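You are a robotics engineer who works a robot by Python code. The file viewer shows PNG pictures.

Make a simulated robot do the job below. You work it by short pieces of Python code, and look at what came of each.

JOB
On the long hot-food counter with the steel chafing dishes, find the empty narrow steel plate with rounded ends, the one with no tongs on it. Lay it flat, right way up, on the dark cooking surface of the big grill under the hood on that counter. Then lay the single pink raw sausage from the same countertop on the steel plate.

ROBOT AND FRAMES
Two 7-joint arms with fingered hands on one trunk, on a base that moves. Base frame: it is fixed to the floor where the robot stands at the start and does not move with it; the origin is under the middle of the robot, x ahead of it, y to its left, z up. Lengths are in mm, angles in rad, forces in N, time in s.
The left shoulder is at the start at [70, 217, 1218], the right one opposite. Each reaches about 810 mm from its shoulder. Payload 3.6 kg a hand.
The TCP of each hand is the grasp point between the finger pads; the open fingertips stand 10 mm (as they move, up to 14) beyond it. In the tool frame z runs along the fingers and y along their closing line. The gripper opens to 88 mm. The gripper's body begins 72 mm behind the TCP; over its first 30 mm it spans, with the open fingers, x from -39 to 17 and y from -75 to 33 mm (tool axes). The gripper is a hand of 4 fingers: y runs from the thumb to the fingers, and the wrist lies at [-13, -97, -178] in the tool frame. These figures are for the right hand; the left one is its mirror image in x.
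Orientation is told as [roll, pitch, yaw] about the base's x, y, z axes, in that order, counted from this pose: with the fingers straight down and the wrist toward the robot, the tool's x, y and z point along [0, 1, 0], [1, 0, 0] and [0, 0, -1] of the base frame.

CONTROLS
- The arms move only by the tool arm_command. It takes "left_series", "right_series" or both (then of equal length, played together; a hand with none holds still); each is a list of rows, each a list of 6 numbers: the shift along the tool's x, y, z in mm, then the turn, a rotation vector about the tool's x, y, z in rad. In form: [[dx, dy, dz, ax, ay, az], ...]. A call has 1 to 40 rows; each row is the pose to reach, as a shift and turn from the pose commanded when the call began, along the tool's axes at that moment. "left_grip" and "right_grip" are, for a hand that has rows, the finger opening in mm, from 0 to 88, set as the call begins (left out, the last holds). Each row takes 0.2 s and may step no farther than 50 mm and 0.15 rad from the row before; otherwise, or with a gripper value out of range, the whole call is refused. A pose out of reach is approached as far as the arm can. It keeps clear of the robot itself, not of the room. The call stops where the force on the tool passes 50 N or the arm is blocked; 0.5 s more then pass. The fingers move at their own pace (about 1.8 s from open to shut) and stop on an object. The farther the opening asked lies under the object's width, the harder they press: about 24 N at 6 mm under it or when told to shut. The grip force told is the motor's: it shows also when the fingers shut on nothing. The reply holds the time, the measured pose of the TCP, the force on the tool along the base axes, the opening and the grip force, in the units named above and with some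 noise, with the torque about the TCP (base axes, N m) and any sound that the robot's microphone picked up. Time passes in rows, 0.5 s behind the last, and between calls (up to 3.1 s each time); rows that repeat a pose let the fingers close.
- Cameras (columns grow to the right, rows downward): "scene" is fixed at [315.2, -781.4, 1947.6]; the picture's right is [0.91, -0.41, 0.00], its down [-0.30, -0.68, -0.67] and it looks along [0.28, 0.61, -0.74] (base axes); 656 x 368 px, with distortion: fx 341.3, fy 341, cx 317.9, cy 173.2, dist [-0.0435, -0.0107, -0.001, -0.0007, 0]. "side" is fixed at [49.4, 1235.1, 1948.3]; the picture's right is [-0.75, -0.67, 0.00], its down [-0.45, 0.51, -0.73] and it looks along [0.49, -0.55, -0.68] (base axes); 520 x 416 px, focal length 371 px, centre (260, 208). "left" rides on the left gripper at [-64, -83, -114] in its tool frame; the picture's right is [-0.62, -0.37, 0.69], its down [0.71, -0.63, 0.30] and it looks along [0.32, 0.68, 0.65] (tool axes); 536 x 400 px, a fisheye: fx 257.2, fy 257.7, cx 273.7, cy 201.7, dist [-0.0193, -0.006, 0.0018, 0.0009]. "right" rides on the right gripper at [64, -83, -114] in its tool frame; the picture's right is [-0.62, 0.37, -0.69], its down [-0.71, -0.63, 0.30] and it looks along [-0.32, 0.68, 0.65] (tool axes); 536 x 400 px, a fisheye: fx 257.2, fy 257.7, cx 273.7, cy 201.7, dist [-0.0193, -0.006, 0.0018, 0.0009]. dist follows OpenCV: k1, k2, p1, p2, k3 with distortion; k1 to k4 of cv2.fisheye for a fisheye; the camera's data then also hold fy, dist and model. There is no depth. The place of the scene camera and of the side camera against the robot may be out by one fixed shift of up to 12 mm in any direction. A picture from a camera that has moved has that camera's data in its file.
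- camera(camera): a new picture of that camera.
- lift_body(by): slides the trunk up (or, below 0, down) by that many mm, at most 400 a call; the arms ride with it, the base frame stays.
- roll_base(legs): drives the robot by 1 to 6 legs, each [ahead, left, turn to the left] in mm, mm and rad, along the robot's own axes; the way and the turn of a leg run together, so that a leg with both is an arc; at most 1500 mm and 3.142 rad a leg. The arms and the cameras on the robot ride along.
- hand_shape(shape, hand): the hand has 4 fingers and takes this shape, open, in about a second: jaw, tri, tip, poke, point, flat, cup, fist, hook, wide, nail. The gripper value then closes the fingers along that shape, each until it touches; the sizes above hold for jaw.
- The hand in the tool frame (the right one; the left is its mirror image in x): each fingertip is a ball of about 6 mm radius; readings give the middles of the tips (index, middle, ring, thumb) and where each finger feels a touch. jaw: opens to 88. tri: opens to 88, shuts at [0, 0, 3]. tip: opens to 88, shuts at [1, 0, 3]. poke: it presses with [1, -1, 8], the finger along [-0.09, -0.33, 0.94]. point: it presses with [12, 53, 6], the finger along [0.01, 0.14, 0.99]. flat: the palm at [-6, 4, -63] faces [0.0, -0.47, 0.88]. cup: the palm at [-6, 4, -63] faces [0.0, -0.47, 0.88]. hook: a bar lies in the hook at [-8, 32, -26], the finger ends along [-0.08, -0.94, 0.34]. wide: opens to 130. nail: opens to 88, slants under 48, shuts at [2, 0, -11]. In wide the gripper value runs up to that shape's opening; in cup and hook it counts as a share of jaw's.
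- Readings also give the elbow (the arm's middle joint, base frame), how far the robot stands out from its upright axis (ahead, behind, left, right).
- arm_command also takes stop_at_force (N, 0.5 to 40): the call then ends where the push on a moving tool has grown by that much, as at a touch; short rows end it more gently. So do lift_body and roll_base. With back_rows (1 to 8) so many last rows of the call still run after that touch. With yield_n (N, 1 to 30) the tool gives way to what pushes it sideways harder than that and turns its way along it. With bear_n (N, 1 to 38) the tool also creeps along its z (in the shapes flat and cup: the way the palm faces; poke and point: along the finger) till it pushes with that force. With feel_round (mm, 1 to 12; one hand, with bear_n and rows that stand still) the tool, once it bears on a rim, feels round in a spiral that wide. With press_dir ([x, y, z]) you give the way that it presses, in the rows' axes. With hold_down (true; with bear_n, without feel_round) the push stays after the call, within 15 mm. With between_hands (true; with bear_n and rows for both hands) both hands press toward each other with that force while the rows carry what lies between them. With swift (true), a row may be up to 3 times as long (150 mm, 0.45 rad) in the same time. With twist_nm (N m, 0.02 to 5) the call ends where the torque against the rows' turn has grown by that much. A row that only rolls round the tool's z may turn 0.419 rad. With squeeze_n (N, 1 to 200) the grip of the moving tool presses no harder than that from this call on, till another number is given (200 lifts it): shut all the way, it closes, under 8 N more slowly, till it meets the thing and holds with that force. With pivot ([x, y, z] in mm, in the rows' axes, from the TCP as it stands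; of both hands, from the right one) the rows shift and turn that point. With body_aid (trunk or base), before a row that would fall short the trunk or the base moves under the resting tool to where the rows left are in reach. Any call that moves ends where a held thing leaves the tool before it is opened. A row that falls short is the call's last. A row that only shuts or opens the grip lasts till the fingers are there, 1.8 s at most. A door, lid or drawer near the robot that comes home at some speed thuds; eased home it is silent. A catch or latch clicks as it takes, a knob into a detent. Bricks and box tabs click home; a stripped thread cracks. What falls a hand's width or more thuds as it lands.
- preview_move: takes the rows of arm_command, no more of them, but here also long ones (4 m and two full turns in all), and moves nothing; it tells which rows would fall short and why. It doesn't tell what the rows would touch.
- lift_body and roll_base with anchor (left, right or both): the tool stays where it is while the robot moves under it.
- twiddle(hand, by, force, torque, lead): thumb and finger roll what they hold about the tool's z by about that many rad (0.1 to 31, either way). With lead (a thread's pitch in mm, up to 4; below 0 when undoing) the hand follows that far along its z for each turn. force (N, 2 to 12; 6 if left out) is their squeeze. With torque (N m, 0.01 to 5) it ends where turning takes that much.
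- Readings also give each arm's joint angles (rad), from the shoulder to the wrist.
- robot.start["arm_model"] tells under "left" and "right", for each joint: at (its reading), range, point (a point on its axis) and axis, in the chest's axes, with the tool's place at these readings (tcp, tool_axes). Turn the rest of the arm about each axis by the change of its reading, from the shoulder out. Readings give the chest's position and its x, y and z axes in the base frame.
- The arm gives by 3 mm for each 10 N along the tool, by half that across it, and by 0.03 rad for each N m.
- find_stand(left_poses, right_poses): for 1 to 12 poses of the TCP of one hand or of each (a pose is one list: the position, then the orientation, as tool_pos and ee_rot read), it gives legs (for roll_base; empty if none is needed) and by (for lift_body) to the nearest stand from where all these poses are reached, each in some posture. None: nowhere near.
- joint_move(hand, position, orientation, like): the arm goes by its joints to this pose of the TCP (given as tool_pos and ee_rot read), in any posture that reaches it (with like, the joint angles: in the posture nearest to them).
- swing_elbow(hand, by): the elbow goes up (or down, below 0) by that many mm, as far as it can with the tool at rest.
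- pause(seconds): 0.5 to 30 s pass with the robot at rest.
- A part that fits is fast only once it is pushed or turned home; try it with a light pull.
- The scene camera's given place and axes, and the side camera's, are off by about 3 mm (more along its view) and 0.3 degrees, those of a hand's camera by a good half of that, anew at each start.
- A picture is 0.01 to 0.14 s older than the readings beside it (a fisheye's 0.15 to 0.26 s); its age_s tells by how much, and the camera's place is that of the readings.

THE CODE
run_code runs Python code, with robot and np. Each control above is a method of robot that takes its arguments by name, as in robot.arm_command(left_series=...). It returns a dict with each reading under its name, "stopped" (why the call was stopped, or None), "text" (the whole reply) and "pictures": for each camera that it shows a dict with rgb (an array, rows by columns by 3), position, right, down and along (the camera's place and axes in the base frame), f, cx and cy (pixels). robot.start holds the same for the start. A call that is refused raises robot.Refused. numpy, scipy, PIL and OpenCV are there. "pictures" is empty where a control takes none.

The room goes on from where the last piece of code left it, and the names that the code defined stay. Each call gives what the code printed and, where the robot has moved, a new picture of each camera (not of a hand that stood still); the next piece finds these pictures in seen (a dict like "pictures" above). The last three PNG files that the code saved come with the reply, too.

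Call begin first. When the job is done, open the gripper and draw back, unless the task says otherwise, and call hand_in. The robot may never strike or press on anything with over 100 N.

Request:
begin()

```text
The code runs in /workdir/runs/start0.
time_s: 0.0
left_tool_pos: [516.6, -61.9, 1075.5]
left_ee_rot: [0.0, -0.001, 0.0]
left_wrist_force: [0.4, -0.4, -0.5]
left_ft_torque: [0.02, -0.01, 0.0]
left_grip_width: 87.6
left_grip_force: 0.0
left_shape: jaw
left_fingertips: [[-5.4, 49.2, 2.0], [9.6, 50.5, 3.4], [23.2, 50.7, -0.2], [0.5, -49.6, 0.4]]
left_joint angles: [0.829, -0.12, -0.733, 1.702, 0.037, -1.916, 0.754]
left_elbow: [289.9, 164.2, 1048.8]
right_tool_pos: [289.2, -422.1, 1034.9]
right_ee_rot: [0.0, 0.001, 0.0]
right_wrist_force: [0.5, 0.8, -0.4]
right_ft_torque: [0.01, 0.02, 0.01]
right_grip_width: 87.5
right_grip_force: 0.1
right_shape: jaw
right_fingertips: [[4.5, 48.7, 1.5], [-8.7, 49.2, 2.8], [-22.1, 50.2, -0.1], [0.0, -49.7, 1.5]]
right_joint angles: [-0.728, 0.503, 1.175, 2.496, 1.229, -1.532, -0.101]
right_elbow: [-73.1, -373.9, 1038.1]
trunk travel left (down, up): [-708.0, 232.0]
robot x, y, heading: [-3.5, 1.9, -0.001]
stands out: [580.0, 325.0, 374.0, 474.0]
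chest position: [-0.4, 0.9, 1218.4]
chest axes: [[1.0, 0.0, 0.0], [0.0, 1.0, 0.0], [0.0, 0.0, 1.0]]
at 0 s; pictures: scene, right, left, side
```

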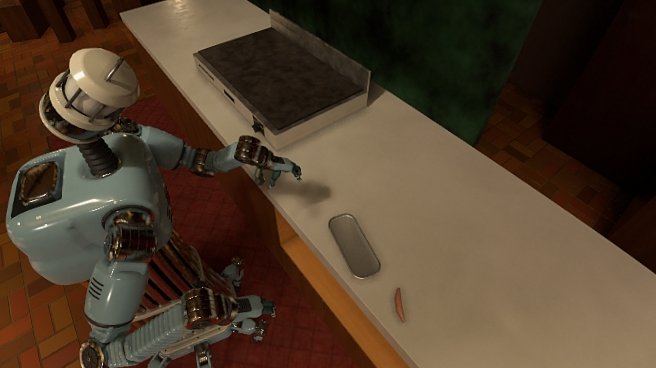

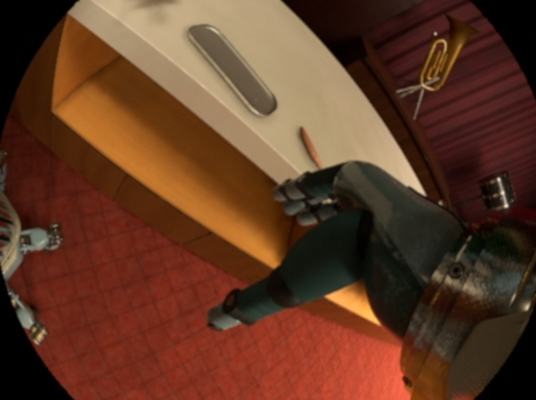

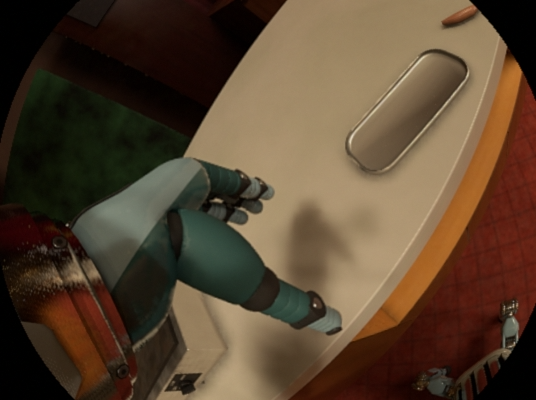

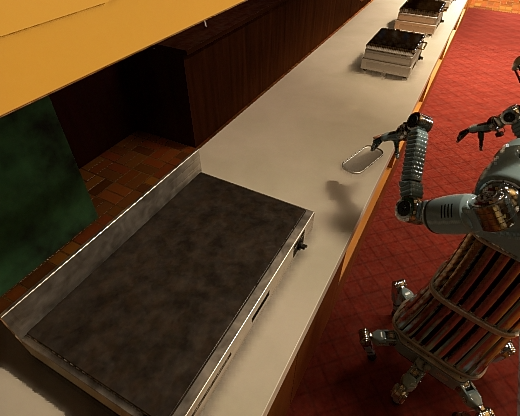

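```python
import numpy as np, cv2
from PIL import Image
print(robot.start.keys())
for k,p in robot.start['pictures'].items():
    print(k,{a:(b if a!='rgb' else b.shape) for a,b in p.items()})
print(robot.start['arm_model'])
def crop(p,box,s,name):
    im=Image.fromarray(p['rgb']).crop(box)
    im=im.resize((im.width*s,im.height*s),Image.BICUBIC); im.save(name)
P0=robot.start['pictures']
crop(P0['scene'],(300,190,440,340),6,'a.png')
crop(P0['left'],(320,0,520,200),5,'b.png')
crop(P0['scene'],(170,0,400,170),5,'c.png')
```

```text
dict_keys(['stopped', 'text', 'time_s', 'left_tool_pos', 'left_ee_rot', 'left_wrist_force', 'left_ft_torque', 'left_grip_width', 'left_grip_force', 'left_shape', 'left_fingertips', 'left_joint angles', 'left_elbow', 'right_tool_pos', 'right_ee_rot', 'right_wrist_force', 'right_ft_torque', 'right_grip_width', 'right_grip_force', 'right_shape', 'right_fingertips', 'right_joint angles', 'right_elbow', 'trunk travel left (down, up)', 'robot x, y, heading', 'stands out', 'chest position', 'chest axes', 'pictures', 'arm_model'])
scene {'position': array([ 315.2, -781.4, 1947.6]), 'right': array([ 0.9122, -0.4096,  0.    ]), 'down': array([-0.3035, -0.676 , -0.6715]), 'along': array([ 0.2751,  0.6126, -0.741 ]), 'f': 341.3, 'cx': 317.9, 'cy': 173.2, 'fy': 341.0, 'dist': array([-0.0435, -0.0107, -0.001 , -0.0007,  0.    ]), 'model': 'radial', 'age_s': 0.082, 'rgb': (368, 656, 3)}
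right {'position': array([ 206.7, -358.5, 1149.2]), 'right': array([ 0.3675, -0.6206,  0.6927]), 'down': array([-0.6301, -0.714 , -0.3054]), 'along': array([ 0.6841, -0.3242, -0.6534]), 'f': 257.2, 'cx': 273.7, 'cy': 201.7, 'fy': 257.7, 'dist': array([-0.0193, -0.006 ,  0.0018,  0.0009]), 'model': 'fisheye', 'age_s': 0.229, 'rgb': (400, 536, 3)}
left {'position': array([ 432.5, -124.8, 1190. ]), 'right': array([-0.3694, -0.6198, -0.6924]), 'down': array([-0.6299,  0.7148, -0.3038]), 'along': array([ 0.6833,  0.3239, -0.6544]), 'f': 257.2, 'cx': 273.7, 'cy': 201.7, 'fy': 257.7, 'dist': array([-0.0193, -0.006 ,  0.0018,  0.0009]), 'model': 'fisheye', 'age_s': 0.241, 'rgb': (400, 536, 3)}
side {'position': array([  49.4, 1235.1, 1948.3]), 'right': array([-0.7466, -0.6653,  0.    ]), 'down': array([-0.4527,  0.508 , -0.7328]), 'along': array([ 0.4876, -0.5471, -0.6804]), 'f': 371.1, 'cx': 260.0, 'cy': 208.0, 'age_s': 0.087, 'rgb': (416, 520, 3)}
{'left': {'at': [0.82833, -0.1199, -0.73391, 1.70205, 0.03613, -1.91724, 0.75363], 'range': [[-1.15192, 2.96706], [-0.40143, 2.56563], [-2.56563, 2.56563], [0.03491, 2.51327], [-2.86234, 2.86234], [-2.00713, 2.00713], [-3.00197, 3.00197]], 'point': [[70.1, 149.2, 0.0], [70.1, 217.2, 0.0], [130.9, 207.2, -55.8], [285.7, 164.7, -168.5], [344.1, 92.2, -115.0], [419.5, -49.1, 35.1], [452.6, -49.1, -8.8]], 'axis': [[0.0, -1.0, 0.0], [0.6761, 0.0, 0.7368], [-0.7315, 0.1196, 0.6713], [-0.5183, -0.7372, -0.4334], [-0.3436, 0.6436, -0.6839], [-0.5463, -0.7293, -0.4119], [-0.6019, -0.0002, 0.7986]], 'slides': [False, False, False, False, False, False, False], 'tcp': [516.4, -61.7, -142.7], 'tool_axes': [[-0.0002, 1.0, 0.0001], [1.0, 0.0002, 0.0001], [0.0001, 0.0001, -1.0]]}, 'right': {'at': [-0.7278, 0.50265, 1.17443, 2.496, 1.22854, -1.53292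, -0.10175], 'range': [[-1.15192, 2.96706], [-0.40143, 2.56563], [-2.56563, 2.56563], [0.03491, 2.51327], [-2.86234, 2.86234], [-2.00713, 2.00713], [-3.00197, 3.00197]], 'point': [[70.1, -149.2, 0.0], [70.1, -217.2, 0.0], [21.6, -257.3, -54.4], [-74.5, -374.3, -179.2], [13.3, -412.1, -130.3], [192.6, -434.4, -5.6], [225.7, -434.3, -49.6]], 'axis': [[0.0, -1.0, 0.0], [-0.7466, 0.0, 0.6652], [-0.5829, -0.4818, -0.6542], [-0.5651, -0.3382, 0.7525], [0.8169, -0.1015, 0.5678], [-0.0807, -0.9948, -0.0618], [0.6017, 0.0008, -0.7988]], 'slides': [False, False, False, False, False, False, False], 'tcp': [289.4, -421.6, -183.5], 'tool_axes': [[-0.0004, 1.0, 0.0007], [1.0, 0.0004, -0.0002], [-0.0002, 0.0007, -1.0]]}}
at 0 s; pictures: a.png, b.png, c.png
```

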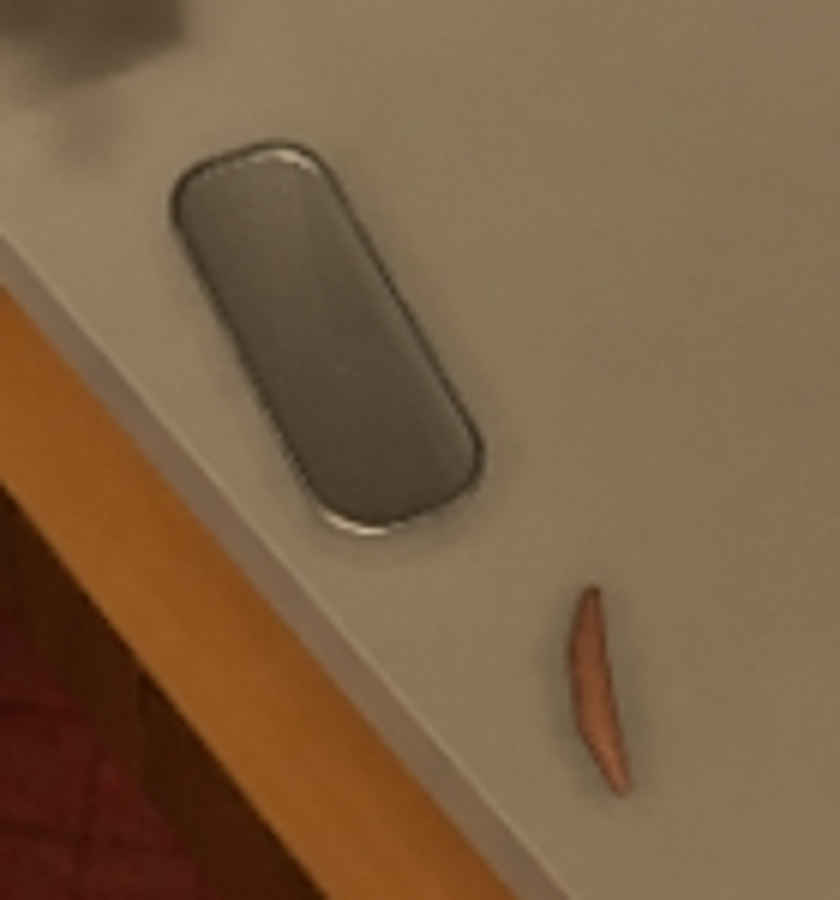

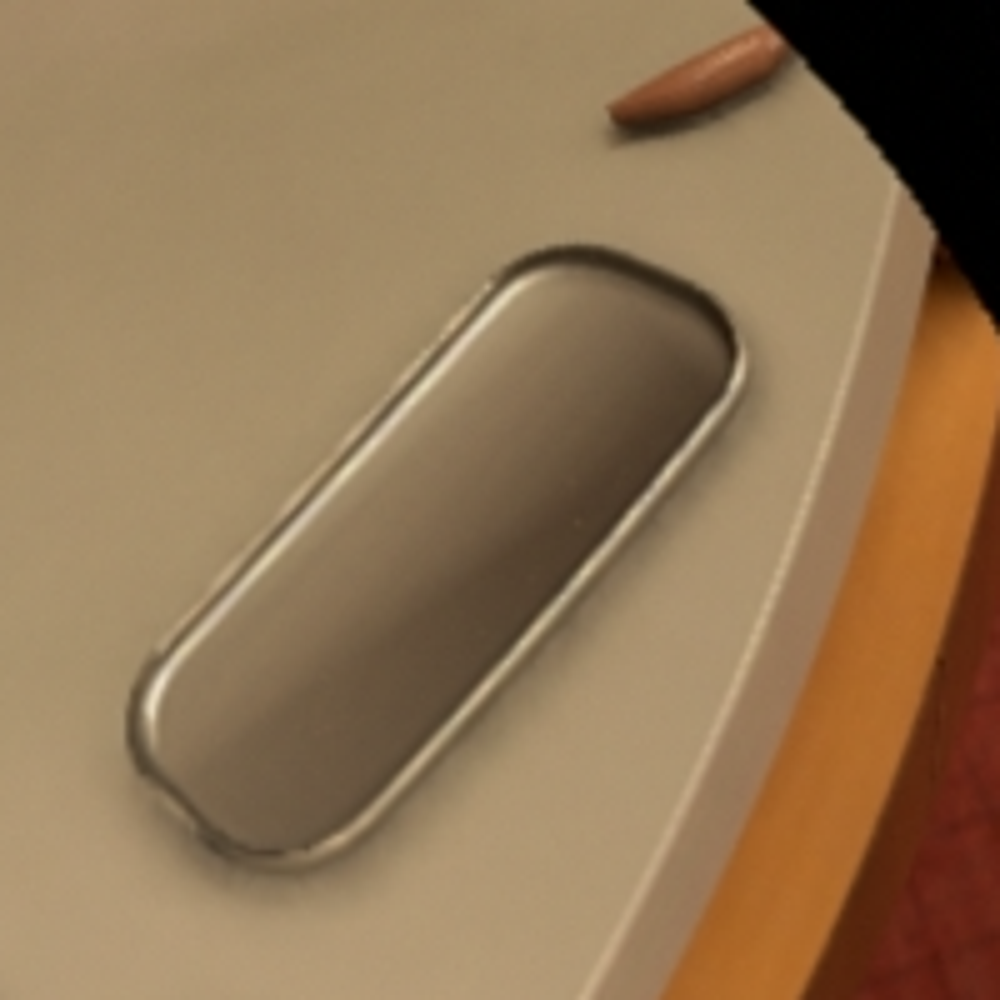

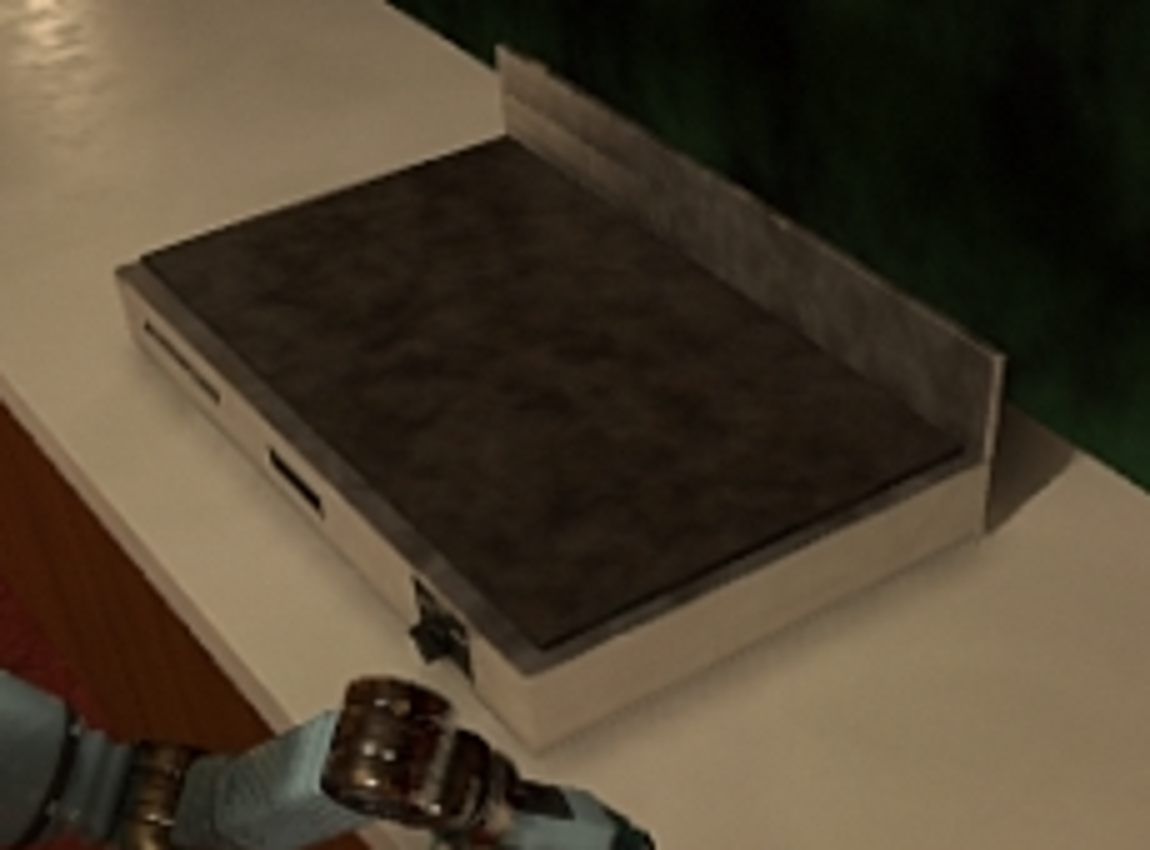

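```python
from scipy.spatial.transform import Rotation as Rot
def Kof(p): return np.array([[p['f'],0,p['cx']],[0,p.get('fy',p['f']),p['cy']],[0,0,1.]])
def Rof(p): return np.array([p['right'],p['down'],p['along']])
def ray(p,uv):
    uv=np.array(uv,float).reshape(-1,1,2)
    if p.get('model')=='fisheye': n=cv2.fisheye.undistortPoints(uv,Kof(p),np.array(p['dist'],float))
    elif 'dist' in p: n=cv2.undistortPoints(uv,Kof(p),np.array(p['dist'],float))
    else: n=cv2.undistortPoints(uv,Kof(p),np.zeros(5))
    n=n.reshape(-1,2); d=np.c_[n,np.ones(len(n))]@Rof(p)
    d/=np.linalg.norm(d,axis=1)[:,None]
    return d if len(d)>1 else d[0]
def proj(p,X):
    X=np.array(X,float).reshape(-1,3); c=(X-p['position'])@Rof(p).T
    if p.get('model')=='fisheye':
        r=np.hypot(c[:,0],c[:,1]); th=np.arctan2(r,c[:,2]); k=p['dist']
        td=th*(1+k[0]*th**2+k[1]*th**4+k[2]*th**6+k[3]*th**8)
        return np.c_[p['f']*td*c[:,0]/r+p['cx'],p['fy']*td*c[:,1]/r+p['cy']]
    uv,_=cv2.projectPoints(c,np.zeros(3),np.zeros(3),Kof(p),np.array(p.get('dist',np.zeros(5)),float))
    return uv.reshape(-1,2)
def onz(p,uv,z):
    d=np.atleast_2d(ray(p,uv)); t=(z-p['position'][2])/d[:,2]
    return (p['position']+d*t[:,None]).squeeze()
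def tri(*obs):
    A=np.zeros((3,3));b=np.zeros(3)
    for p,uv in obs:
        d=ray(p,uv);M=np.eye(3)-np.outer(d,d);A+=M;b+=M@p['position']
    X=np.linalg.solve(A,b)
    return X.round(1),[np.round(proj(p,X)[0]-uv,1) for p,uv in obs]
np.set_printoptions(suppress=True,precision=2,linewidth=150)
S,L,R_,D=P0['scene'],P0['left'],P0['right'],P0['side']
print('saus tip',tri((S,(300+592/6-.5,190+587/6-.5)),(L,(320+610/5-.5,112/5-.5)),(R_,(302,127))))
print('grill corner near right top',tri((S,(170+527/5-.5,675/5-.5)),(D,(314,211))))
print('grill splash top right',tri((S,(170+1003/5-.5,355/5-.5)),(D,(199,149))))
print('grill splash top left',tri((S,(170+498/5-.5,45/5-.5)),(D,(1,316))))
print('dark near right',tri((S,(170+543/5-.5,648/5-.5)),(D,(306,210))))
print('dark far right',tri((S,(170+965/5-.5,450/5-.5)),(D,(201,173))))
def ortho(p,z,x0,x1,y0,y1,res=1.0,grid=50):
    xs=np.arange(x1,x0,-res); ys=np.arange(y1,y0,-res)
    XX,YY=np.meshgrid(xs,ys,indexing='ij')
    uv=proj(p,np.c_[XX.ravel(),YY.ravel(),np.full(XX.size,z)]).astype(np.float32)
    im=cv2.remap(p['rgb'],uv[:,0].reshape(XX.shape),uv[:,1].reshape(XX.shape),cv2.INTER_CUBIC)
    im=np.ascontiguousarray(im)
    if grid:
        for x in np.arange(np.ceil(x0/grid)*grid,x1,grid):
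            r=int(round((x1-x)/res)); cv2.line(im,(0,r),(8,r),(0,255,255),1); cv2.putText(im,str(int(x)),(10,r+4),0,0.4,(0,255,255),1)
            for y in np.arange(np.ceil(y0/grid)*grid,y1,grid):
                c=int(round((y1-y)/res)); cv2.circle(im,(c,r),1,(0,255,255),-1)
        for y in np.arange(np.ceil(y0/grid)*grid,y1,grid):
            c=int(round((y1-y)/res)); cv2.line(im,(c,0),(c,8),(0,255,255),1); cv2.putText(im,str(int(y)),(c-15,20),0,0.4,(0,255,255),1)
    return im
crop(D,(280,90,420,270),6,'a.png')
crop(R_,(170,10,350,180),6,'b.png')
```

```text
saus tip (array([ 747. , -463.5,  866. ]), [array([-0.3,  1.1]), array([-0.8, -0. ]), array([ 0.2, -0.9])])
grill corner near right top (array([596.6, 313.7, 961.8]), [array([-1.2,  1. ]), array([-1.4, -1.2])])
grill splash top right (array([1121.1,  427.1, 1076.8]), [array([-1.5,  2. ]), array([-1.6, -2.2])])
grill splash top left (array([ 914. , 1299.6, 1081.5]), [array([-0.9,  1.4]), array([-2.7, -2.9])])
dark near right (array([619.7, 335.1, 967.7]), [array([-1.2,  1. ]), array([-1.3, -1.2])])
dark far right (array([1103.7,  445.7,  967. ]), [array([-1.1,  1.4]), array([-1.2, -1.6])])
at 0 s; pictures: a.png, b.png
```

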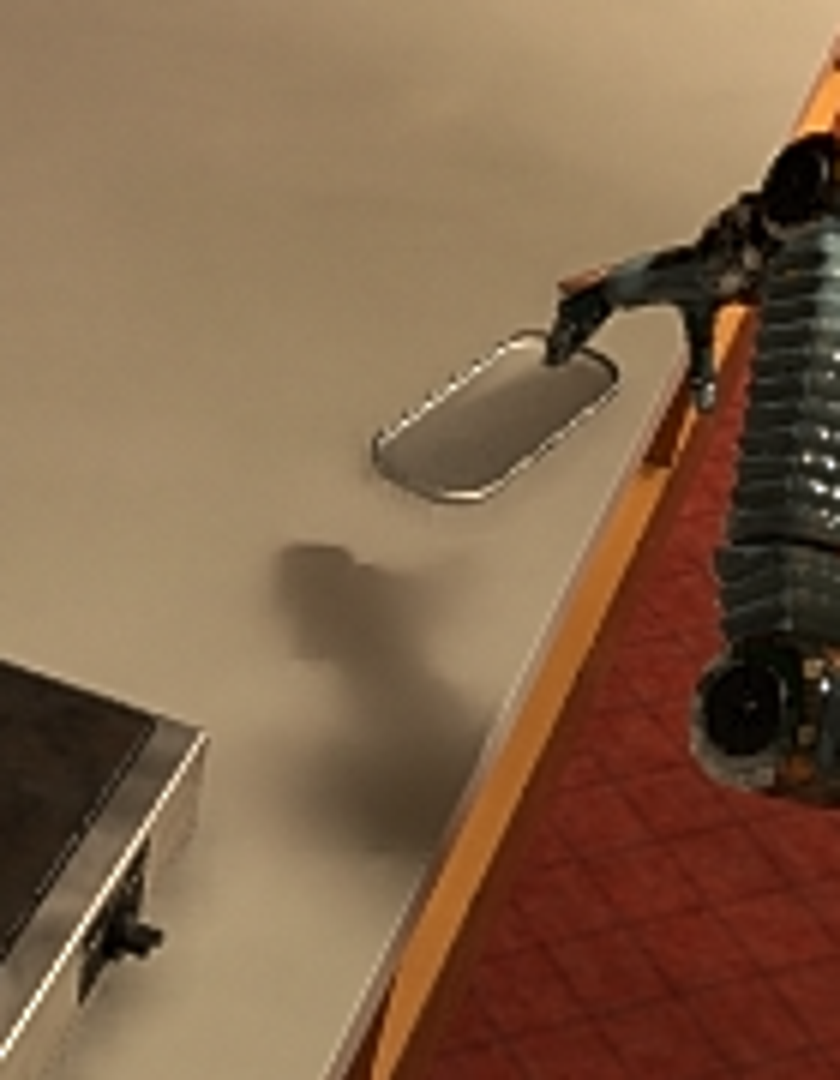

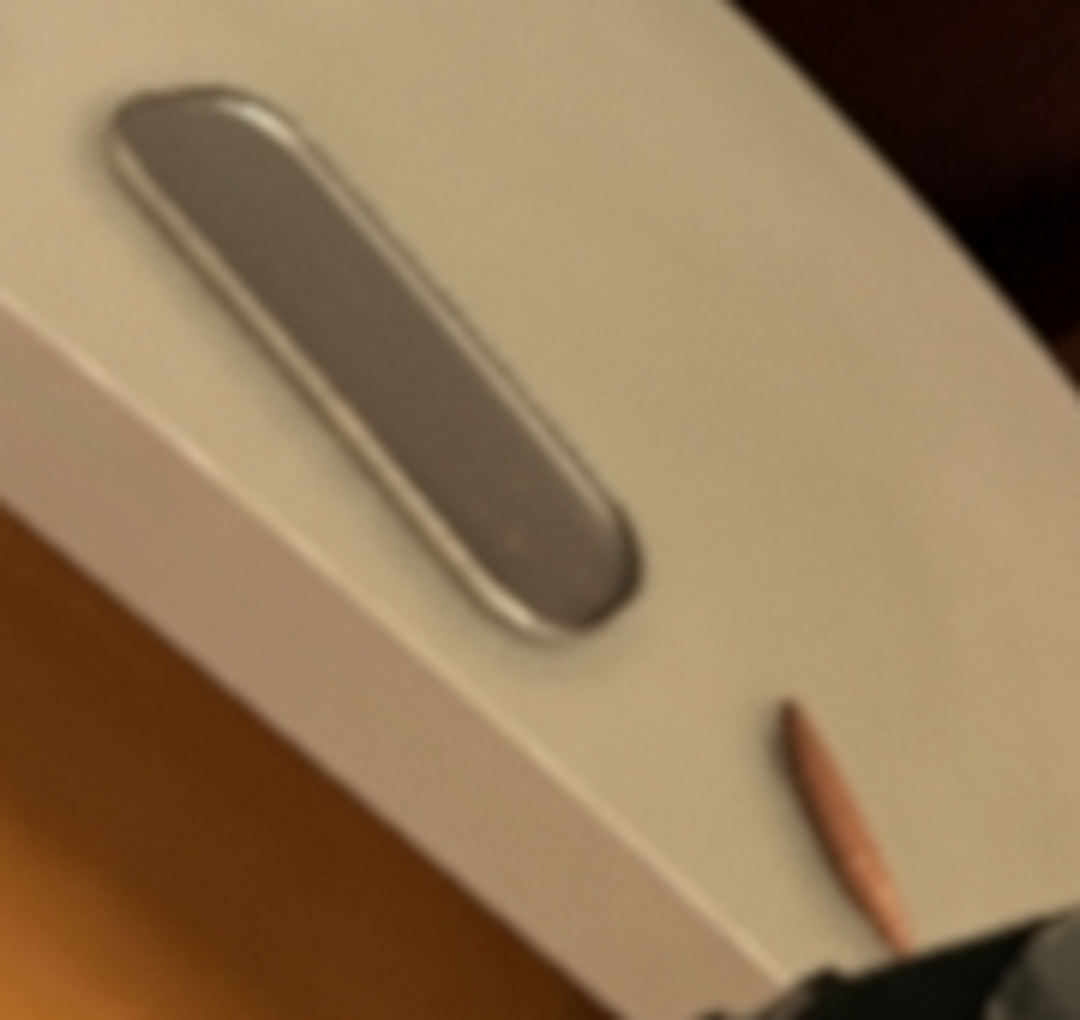

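```python
ims=[ortho(p,865,500,850,-620,-80,0.8) for p in (S,L,R_,D)]
Image.fromarray(np.vstack([np.hstack(ims[:2]),np.hstack(ims[2:])])).save('a.png')
ims=[ortho(p,860,-300,1500,-1500,1500,2.5,250) for p in (S,D)]
Image.fromarray(np.vstack(ims)).save('b.png')
```

```text
at 0 s; pictures: a.png, b.png
```

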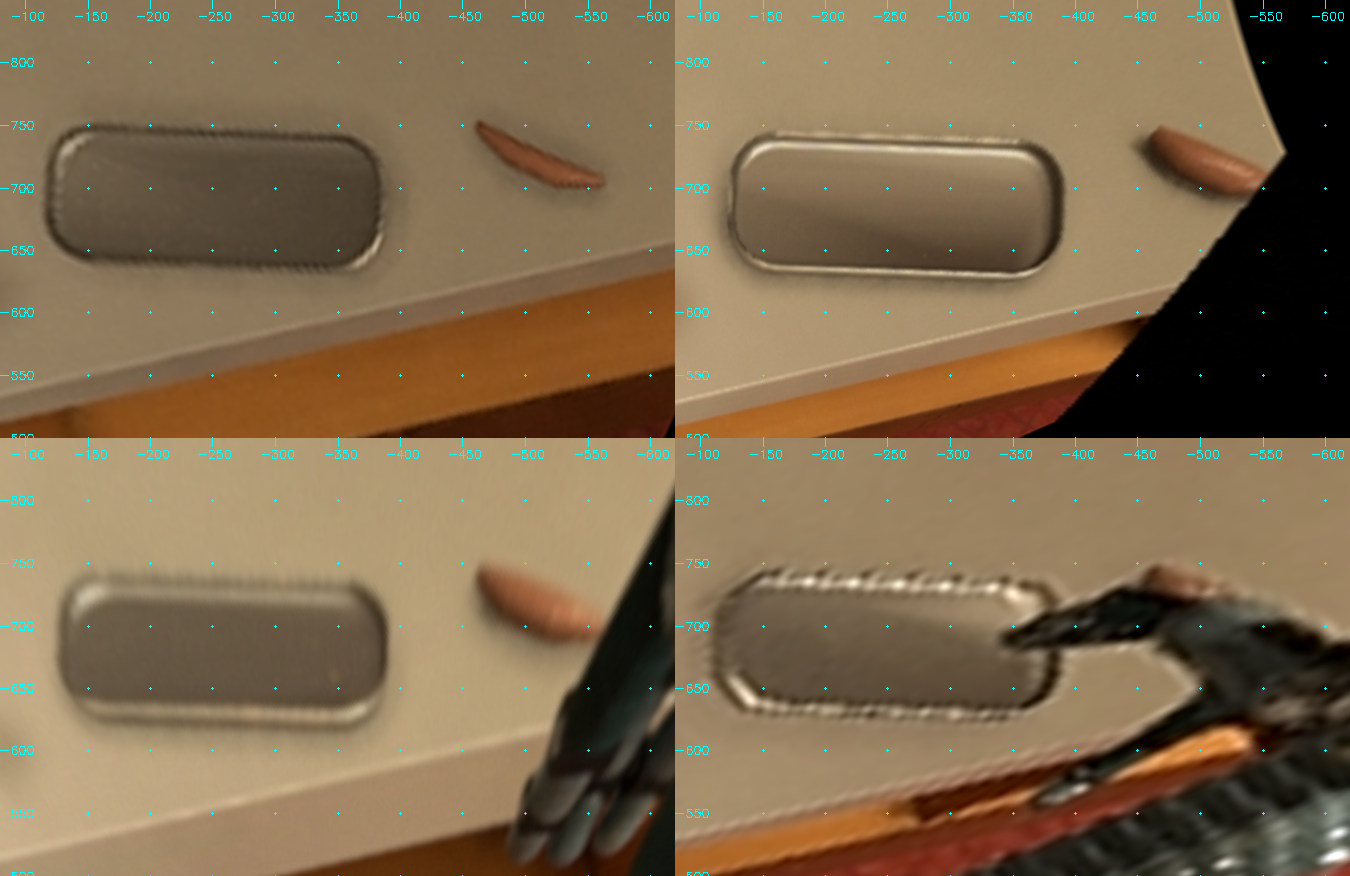

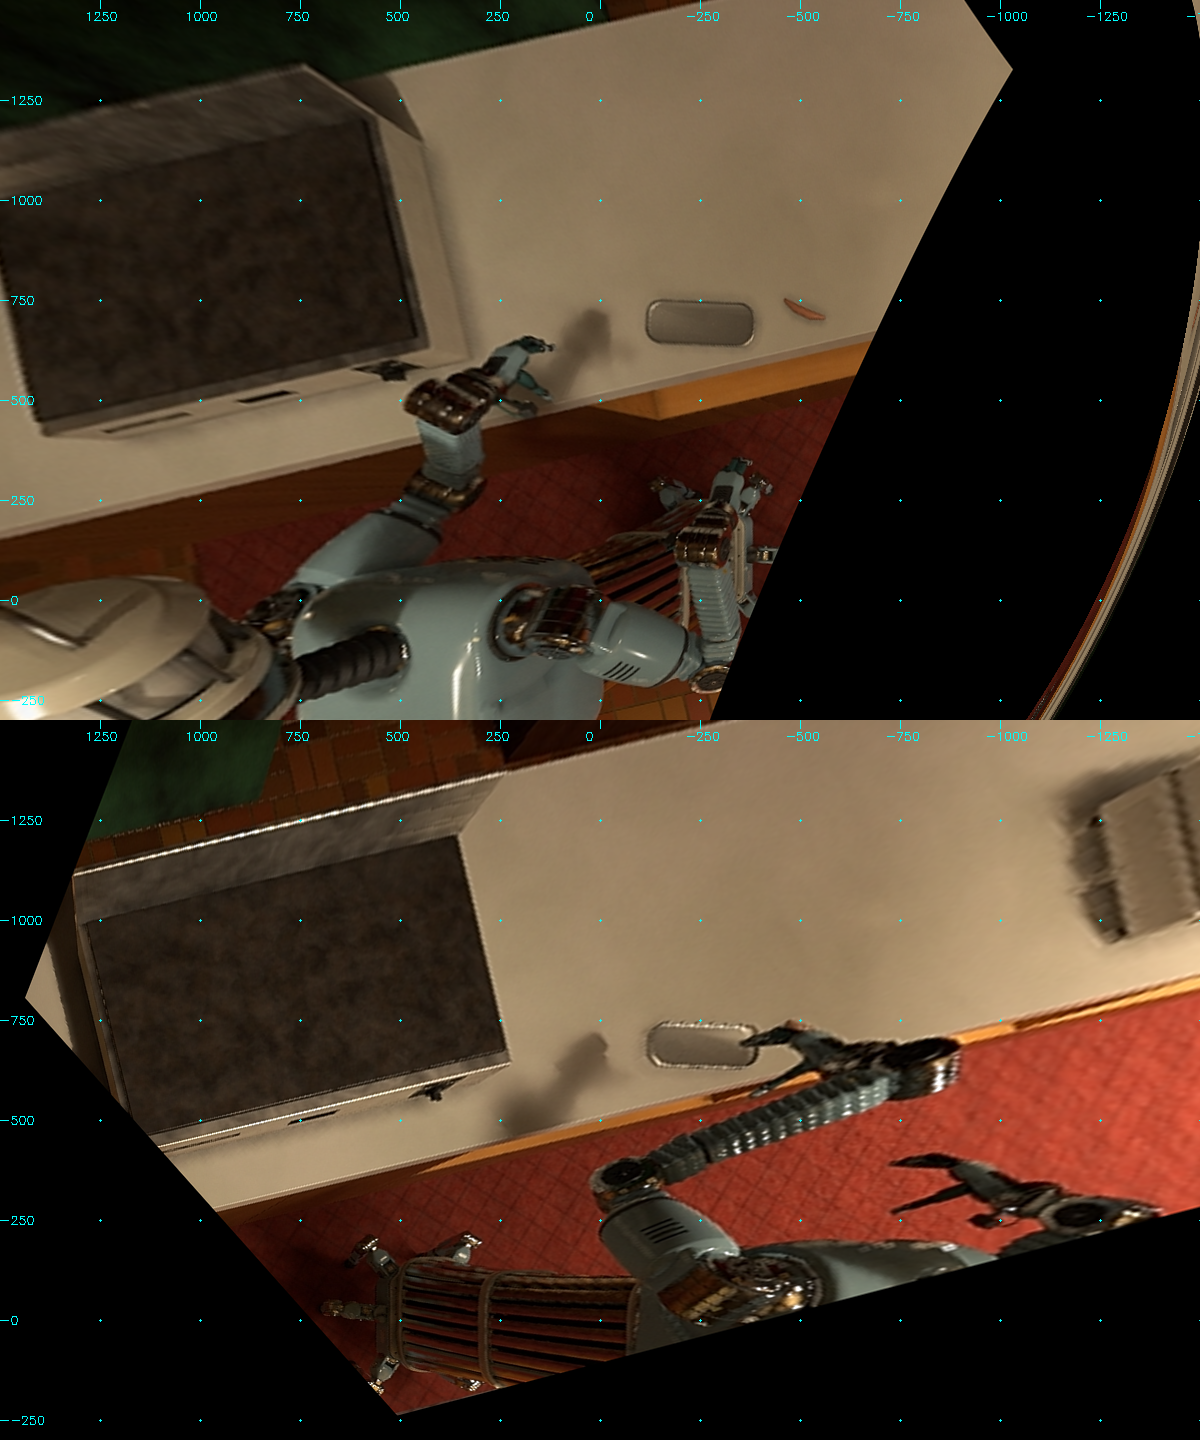

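```python
R0=np.array([[0,1,0],[1,0,0],[0,0,-1.]]).T
def Rm(rpy): return Rot.from_euler('xyz',rpy).as_matrix()@R0
st=dict(robot.start)
def upd(r):
    st.update({k:v for k,v in r.items() if k!='pictures'}); return r
def show(r,h):
    print('t',r.get('time_s'),'stop:',r.get('stopped'),'| pos',r.get(h+'_tool_pos'),'rot',r.get(h+'_ee_rot'),'F',r.get(h+'_wrist_force'),'T',r.get(h+'_ft_torque'),'w',r.get(h+'_grip_width'),'gf',r.get(h+'_grip_force'))
    for l in r['text'].split('\n'):
        if any(s in l.lower() for s in ('sound','touch','heard','micro')): print('   ',l)
def rows_to(h,pos,rpy=None,step=30,astep=0.1,hold=0,ease=False):
    p0=np.array(st[h+'_tool_pos']);Ra=Rm(st[h+'_ee_rot'])
    d=Ra.T@(np.array(pos,float)-p0)
    rv=np.zeros(3) if rpy is None else Rot.from_matrix(Ra.T@Rm(rpy)).as_rotvec()
    k=1.57 if ease else 1
    n=max(1,int(np.ceil(k*max(np.linalg.norm(d)/step,np.linalg.norm(rv)/astep))))
    fs=[(i/n if not ease else 0.5-0.5*np.cos(np.pi*i/n)) for i in range(1,n+1)]
    rows=[[float(x) for x in np.r_[d*f,rv*f]] for f in fs]
    return rows+[rows[-1]]*hold
def mv(h,pos,rpy=None,grip=None,step=30,astep=0.1,hold=0,ease=False,**kw):
    a={h+'_series':rows_to(h,pos,rpy,step,astep,hold,ease)}
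    if grip is not None: a[h+'_grip']=grip
    r=upd(robot.arm_command(**a,**kw)); show(r,h); return r
def grip(h,w,n=1,**kw):
    r=upd(robot.arm_command(**{h+'_series':[[0]*6]*n,h+'_grip':w},**kw)); show(r,h); print('   tips',r[h+'_fingertips']); return r
def cam(c):
    r=robot.camera(camera=c); return r['pictures'][c]
r=upd(robot.hand_shape(shape='wide',hand='right')); print(r['text'])
for w in (120,112,104,130): grip('right',w,3)
print(robot.preview_move(right_series=rows_to('right',[686,-256,1000],[0,0,-0.03],step=100))['text'])
print(robot.find_stand(right_poses=[[686,-256,855,0,0,-0.03],[686,-256,1080,0,0,-0.03]])['text'])
for uv in [(0,113),(130,57),(262,0)]:
    d=ray(D,uv); 
    print(uv,[ (z,np.round(onz(D,uv,z)@np.array([.973,.23,0]))) for z in (1800,1700,1600,1500)])
```

```text
time_s: 0.9
left_tool_pos: [516.7, -61.8, 1075.5]
left_ee_rot: [0.0, -0.001, 0.0]
left_wrist_force: [-0.1, 1.2, 0.6]
left_ft_torque: [0.0, -0.01, -0.01]
left_grip_width: 87.6
left_grip_force: 0.0
left_shape: jaw
left_fingertips: [[-5.4, 49.2, 2.0], [9.6, 50.5, 3.4], [23.2, 50.7, -0.2], [0.5, -49.6, 0.4]]
left_joint angles: [0.829, -0.12, -0.733, 1.702, 0.037, -1.918, 0.754]
left_elbow: [289.9, 164.2, 1048.8]
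right_tool_pos: [289.3, -422.1, 1034.9]
right_ee_rot: [0.0, 0.001, 0.0]
right_wrist_force: [-0.6, -0.1, -0.5]
right_ft_torque: [-0.01, -0.01, 0.0]
right_grip_width: 128.8
right_grip_force: 0.1
right_shape: wide
right_fingertips: [[5.5, 69.2, -11.6], [-9.1, 69.8, -11.4], [-23.1, 70.0, -12.7], [0.6, -70.2, -11.8]]
right_joint angles: [-0.728, 0.503, 1.175, 2.496, 1.229, -1.532, -0.101]
right_elbow: [-73.1, -373.9, 1038.1]
trunk travel left (down, up): [-708.0, 232.0]
robot x, y, heading: [-3.5, 1.9, -0.001]
stands out: [580.0, 325.0, 374.0, 474.0]
chest position: [-0.3, 0.9, 1218.4]
chest axes: [[1.0, 0.0, 0.0], [0.0, 1.0, 0.0], [0.0, 0.0, 1.0]]
t 2.2 stop: None | pos [289.3, -422.1, 1034.8] rot [0.0, 0.001, 0.0] F [0.0, 0.0, -0.2] T [-0.05, 0.01, -0.02] w 119.2 gf 0.0
   tips [[5.3, 66.0, -8.1], [-9.1, 66.0, -7.1], [-22.4, 68.0, -11.4], [-0.2, -65.8, -7.6]]
t 3.8 stop: None | pos [289.3, -422.1, 1034.8] rot [0.0, 0.001, 0.0] F [0.4, 1.1, 0.4] T [-0.01, 0.03, -0.03] w 111.7 gf 0.1
   tips [[5.6, 61.2, -5.6], [-9.5, 61.6, -3.5], [-22.8, 62.0, -7.5], [0.3, -62.3, -5.9]]
t 5.3 stop: None | pos [289.3, -422.1, 1034.8] rot [0.0, 0.001, 0.0] F [0.0, 0.1, -0.9] T [-0.01, -0.02, 0.02] w 104.3 gf 0.1
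   tips [[5.0, 58.7, -3.5], [-9.1, 58.6, -1.2], [-23.1, 59.1, -4.4], [-0.1, -57.8, -3.3]]
t 6.8 stop: None | pos [289.3, -422.1, 1034.9] rot [0.0, 0.001, 0.0] F [-0.4, 0.3, -0.4] T [0.01, 0.01, 0.05] w 129.8 gf 0.0
   tips [[4.6, 70.0, -12.1], [-8.8, 71.1, -10.2], [-23.2, 70.7, -13.7], [0.0, -71.1, -13.3]]
every row is in reach
right fingertips at the last pose, as now bent (base frame): [[756.0, -252.0, 1012.0], [757.0, -266.0, 1011.0], [756.0, -280.0, 1014.0], [615.0, -253.0, 1013.0]]
legs: [[75.0, 0.0, 0.0]]
by: 0.0
(0, 113) [(1800, np.float64(647.0)), (1700, np.float64(860.0)), (1600, np.float64(1073.0)), (1500, np.float64(1285.0))]
(130, 57) [(1800, np.float64(638.0)), (1700, np.float64(844.0)), (1600, np.float64(1051.0)), (1500, np.float64(1257.0))]
(262, 0) [(1800, np.float64(621.0)), (1700, np.float64(816.0)), (1600, np.float64(1011.0)), (1500, np.float64(1205.0))]
at 7 s; pictures: scene, right, side
```

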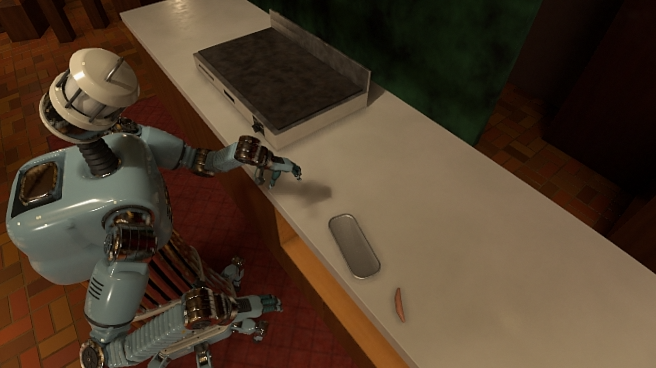

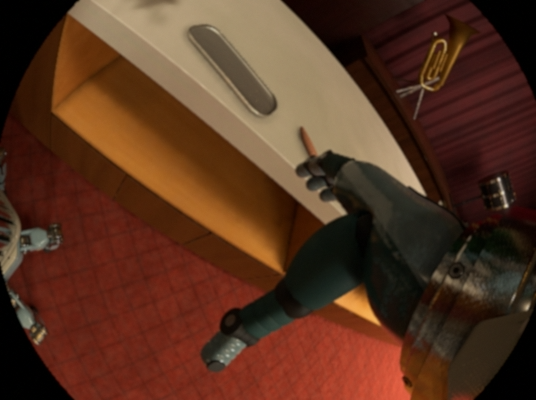

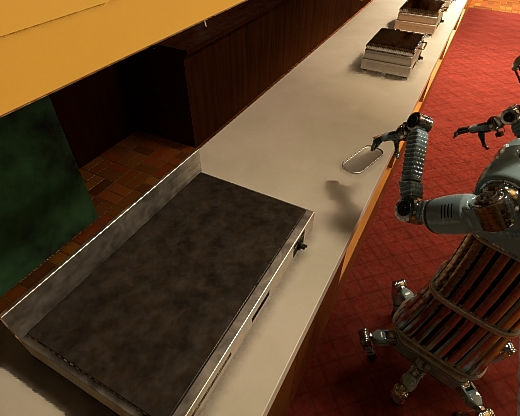

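```python
print(robot.preview_move(left_series=rows_to('left',[400,140,1090],[0,0,0]))['text'])
r=mv('left',[400,140,1090],[0,0,0],ease=True)
print(r['left_elbow'],r['left_joint angles'])
r=upd(robot.roll_base(legs=[[0,0,0.232],[70,-170,0]])); print(r['text'])
```

```text
every row is in reach
left fingertips at the last pose, as now bent (base frame): [[449.0, 135.0, 1088.0], [450.0, 149.0, 1087.0], [450.0, 163.0, 1090.0], [350.0, 140.0, 1089.0]]
t 9.8 stop: None | pos [400.0, 139.1, 1091.4] rot [0.0, -0.001, 0.0] F [1.3, -0.8, 0.3] T [0.0, -0.03, 0.03] w 87.6 gf 0.1
[222.1, 431.6, 1123.1] [0.892, 0.942, -0.709, 2.503, 0.899, -1.838, 1.143]
time_s: 14.9
left_tool_pos: [467.0, 77.8, 1089.6]
left_ee_rot: [-0.001, 0.002, 0.228]
left_wrist_force: [-0.1, -0.6, 0.2]
left_ft_torque: [-0.03, -0.01, 0.0]
left_grip_width: 87.6
left_grip_force: 0.1
left_shape: jaw
left_fingertips: [[-5.4, 49.2, 2.0], [9.6, 50.5, 3.4], [23.2, 50.7, -0.2], [0.5, -49.6, 0.4]]
left_joint angles: [0.89, 0.944, -0.707, 2.505, 0.899, -1.838, 1.143]
left_elbow: [226.3, 317.6, 1123.0]
right_tool_pos: [485.1, -495.1, 1034.8]
right_ee_rot: [-0.001, 0.0, 0.229]
right_wrist_force: [0.3, -0.1, 0.8]
right_ft_torque: [-0.03, -0.02, -0.04]
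right_grip_width: 129.8
right_grip_force: 0.1
right_shape: wide
right_fingertips: [[4.6, 70.0, -12.1], [-8.8, 71.1, -10.2], [-23.2, 70.7, -13.7], [0.0, -71.1, -13.3]]
right_joint angles: [-0.726, 0.504, 1.175, 2.496, 1.229, -1.534, -0.099]
right_elbow: [121.1, -534.2, 1036.9]
trunk travel left (down, up): [-707.0, 233.0]
robot x, y, heading: [106.7, -151.9, 0.228]
stands out: [464.0, 324.0, 506.0, 472.0]
chest position: [107.0, -150.5, 1218.5]
chest axes: [[0.9742, 0.2256, -0.0001], [-0.2256, 0.9742, -0.0013], [-0.0002, 0.0013, 1.0]]
at 15 s; pictures: scene, right, left, side
```

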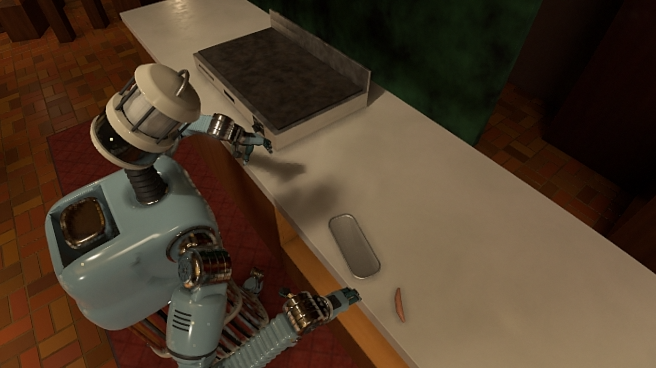

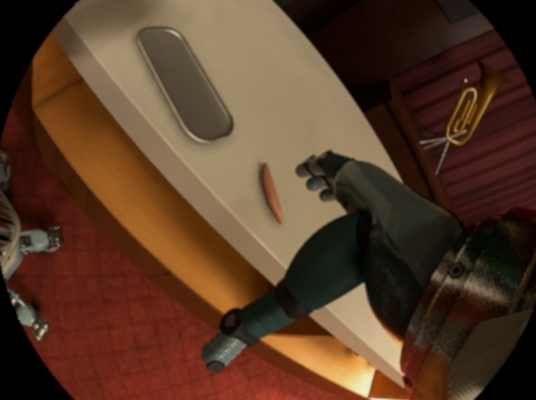

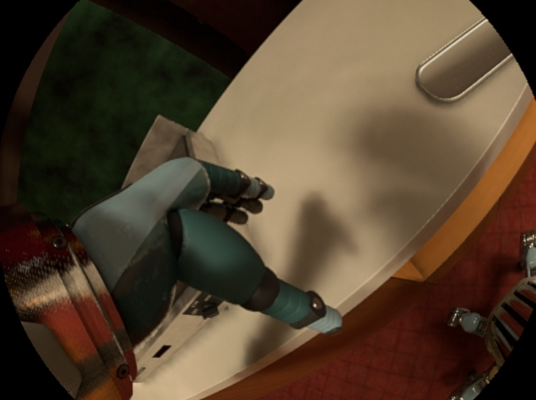

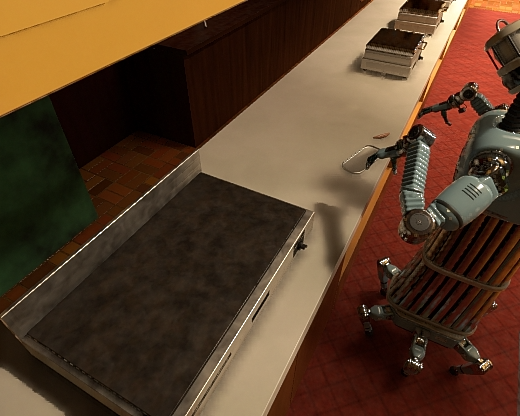

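```python
V=[seen['right']]; VL=[seen['left']]
for pos in ([620,-380,990],[686,-320,960],[686,-250,950]):
    r=mv('right',pos,[0,0,-0.03],ease=True,hold=2)
    V.append(cam('right'))
Image.fromarray(np.hstack([v['rgb'] for v in V[1:]])).save('a.png')
ims=[ortho(p,862,580,800,-420,-90,0.5) for p in V]
Image.fromarray(np.vstack([np.hstack(ims[:2]),np.hstack(ims[2:])])).save('b.png')
```

```text
t 17.5 stop: None | pos [619.0, -380.4, 989.2] rot [0.001, -0.001, -0.029] F [0.4, 0.2, -0.7] T [0.01, -0.01, 0.03] w 129.8 gf 0.0
t 19.1 stop: None | pos [685.3, -320.7, 959.5] rot [0.001, -0.001, -0.029] F [-0.2, -0.1, -0.3] T [0.04, 0.03, -0.01] w 129.8 gf 0.1
t 20.3 stop: None | pos [688.3, -251.3, 951.8] rot [0.001, -0.001, -0.031] F [-0.9, -0.2, 0.7] T [0.02, 0.04, -0.01] w 129.8 gf 0.1
at 20 s; pictures: scene, right, side, a.png, b.png
```

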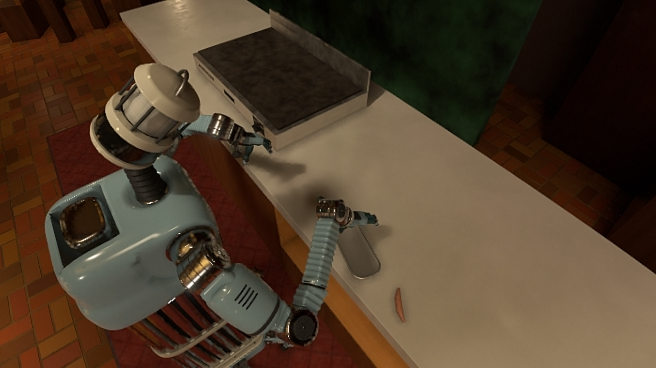

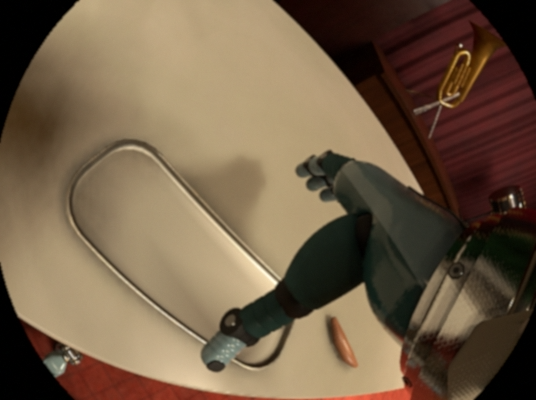

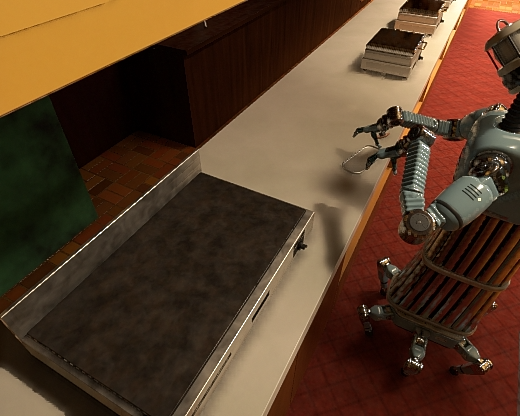

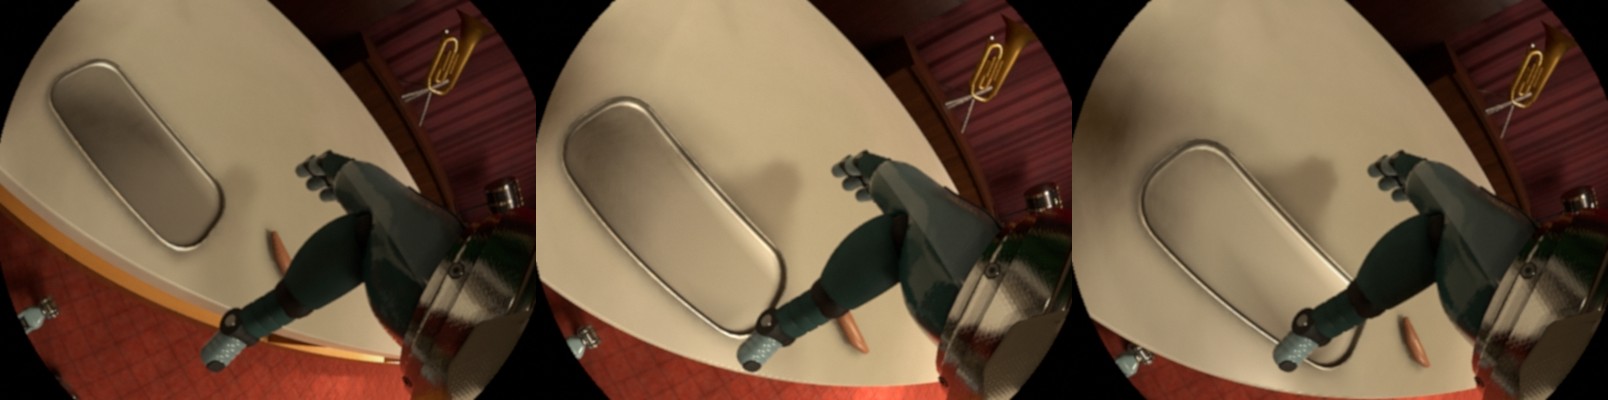

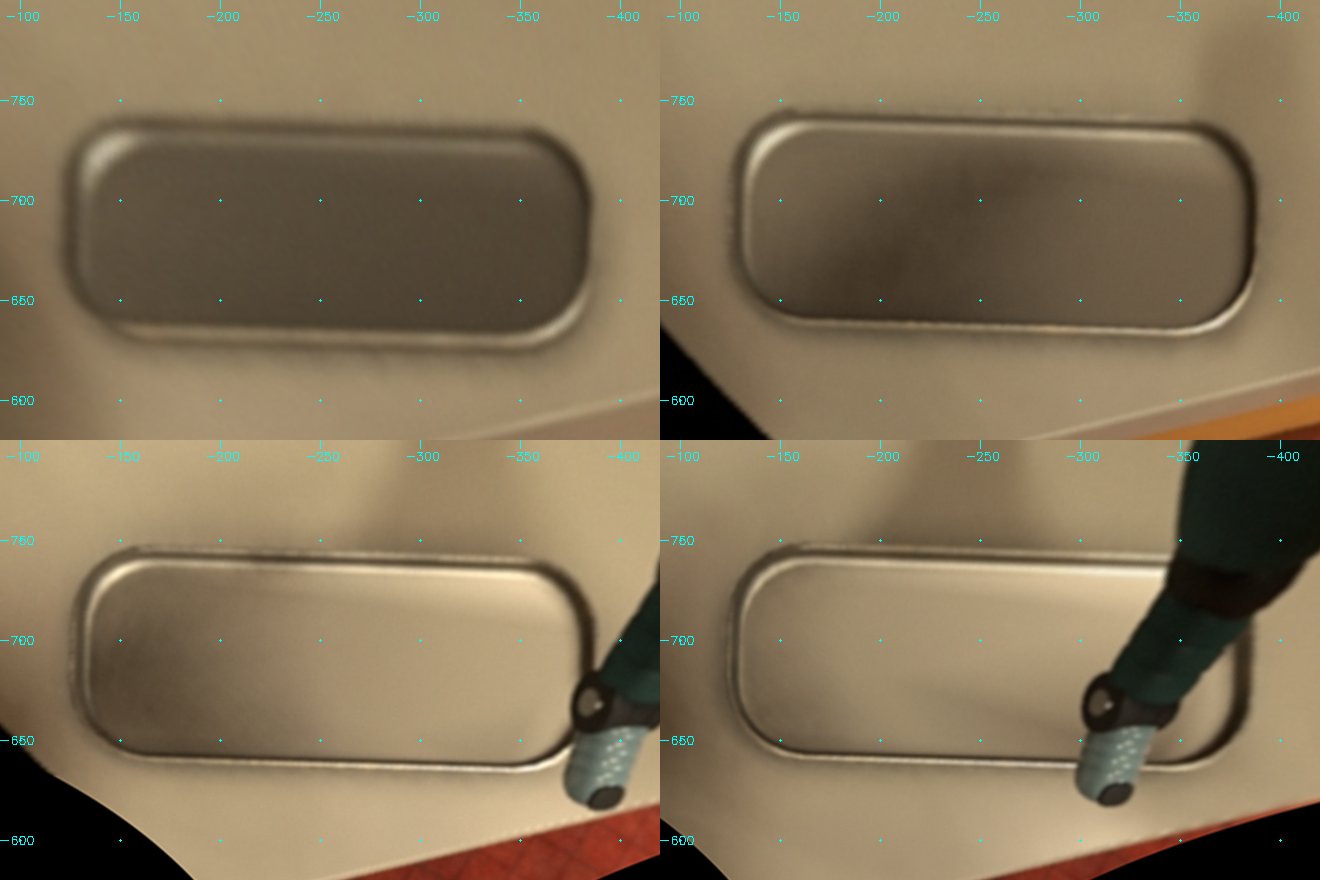

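```python
r=mv('right',[691,-253,880],[0,0,-0.028],ease=True,hold=2,step=20)
p1=cam('right')
r=mv('right',[691,-253,862],[0,0,-0.028],step=4,stop_at_force=3)
p2=cam('right')
Image.fromarray(np.hstack([p1['rgb'],p2['rgb']])).resize((1608,600),Image.BICUBIC).save('a.png')
ims=[ortho(p,z,580,800,-420,-90,0.5) for p in (p1,p2) for z in (858,864)]
Image.fromarray(np.vstack([np.hstack(ims[:2]),np.hstack(ims[2:])])).save('b.png')
```

```text
t 22.0 stop: None | pos [688.8, -251.5, 879.7] rot [-0.002, 0.004, -0.029] F [0.0, 0.3, 0.7] T [0.03, -0.02, 0.02] w 129.8 gf 0.1
t 23.4 stop: None | pos [691.5, -253.8, 861.7] rot [-0.002, 0.004, -0.027] F [0.3, -0.1, 0.2] T [0.0, 0.0, -0.02] w 129.8 gf 0.1
at 23 s; pictures: scene, right, side, a.png, b.png
```

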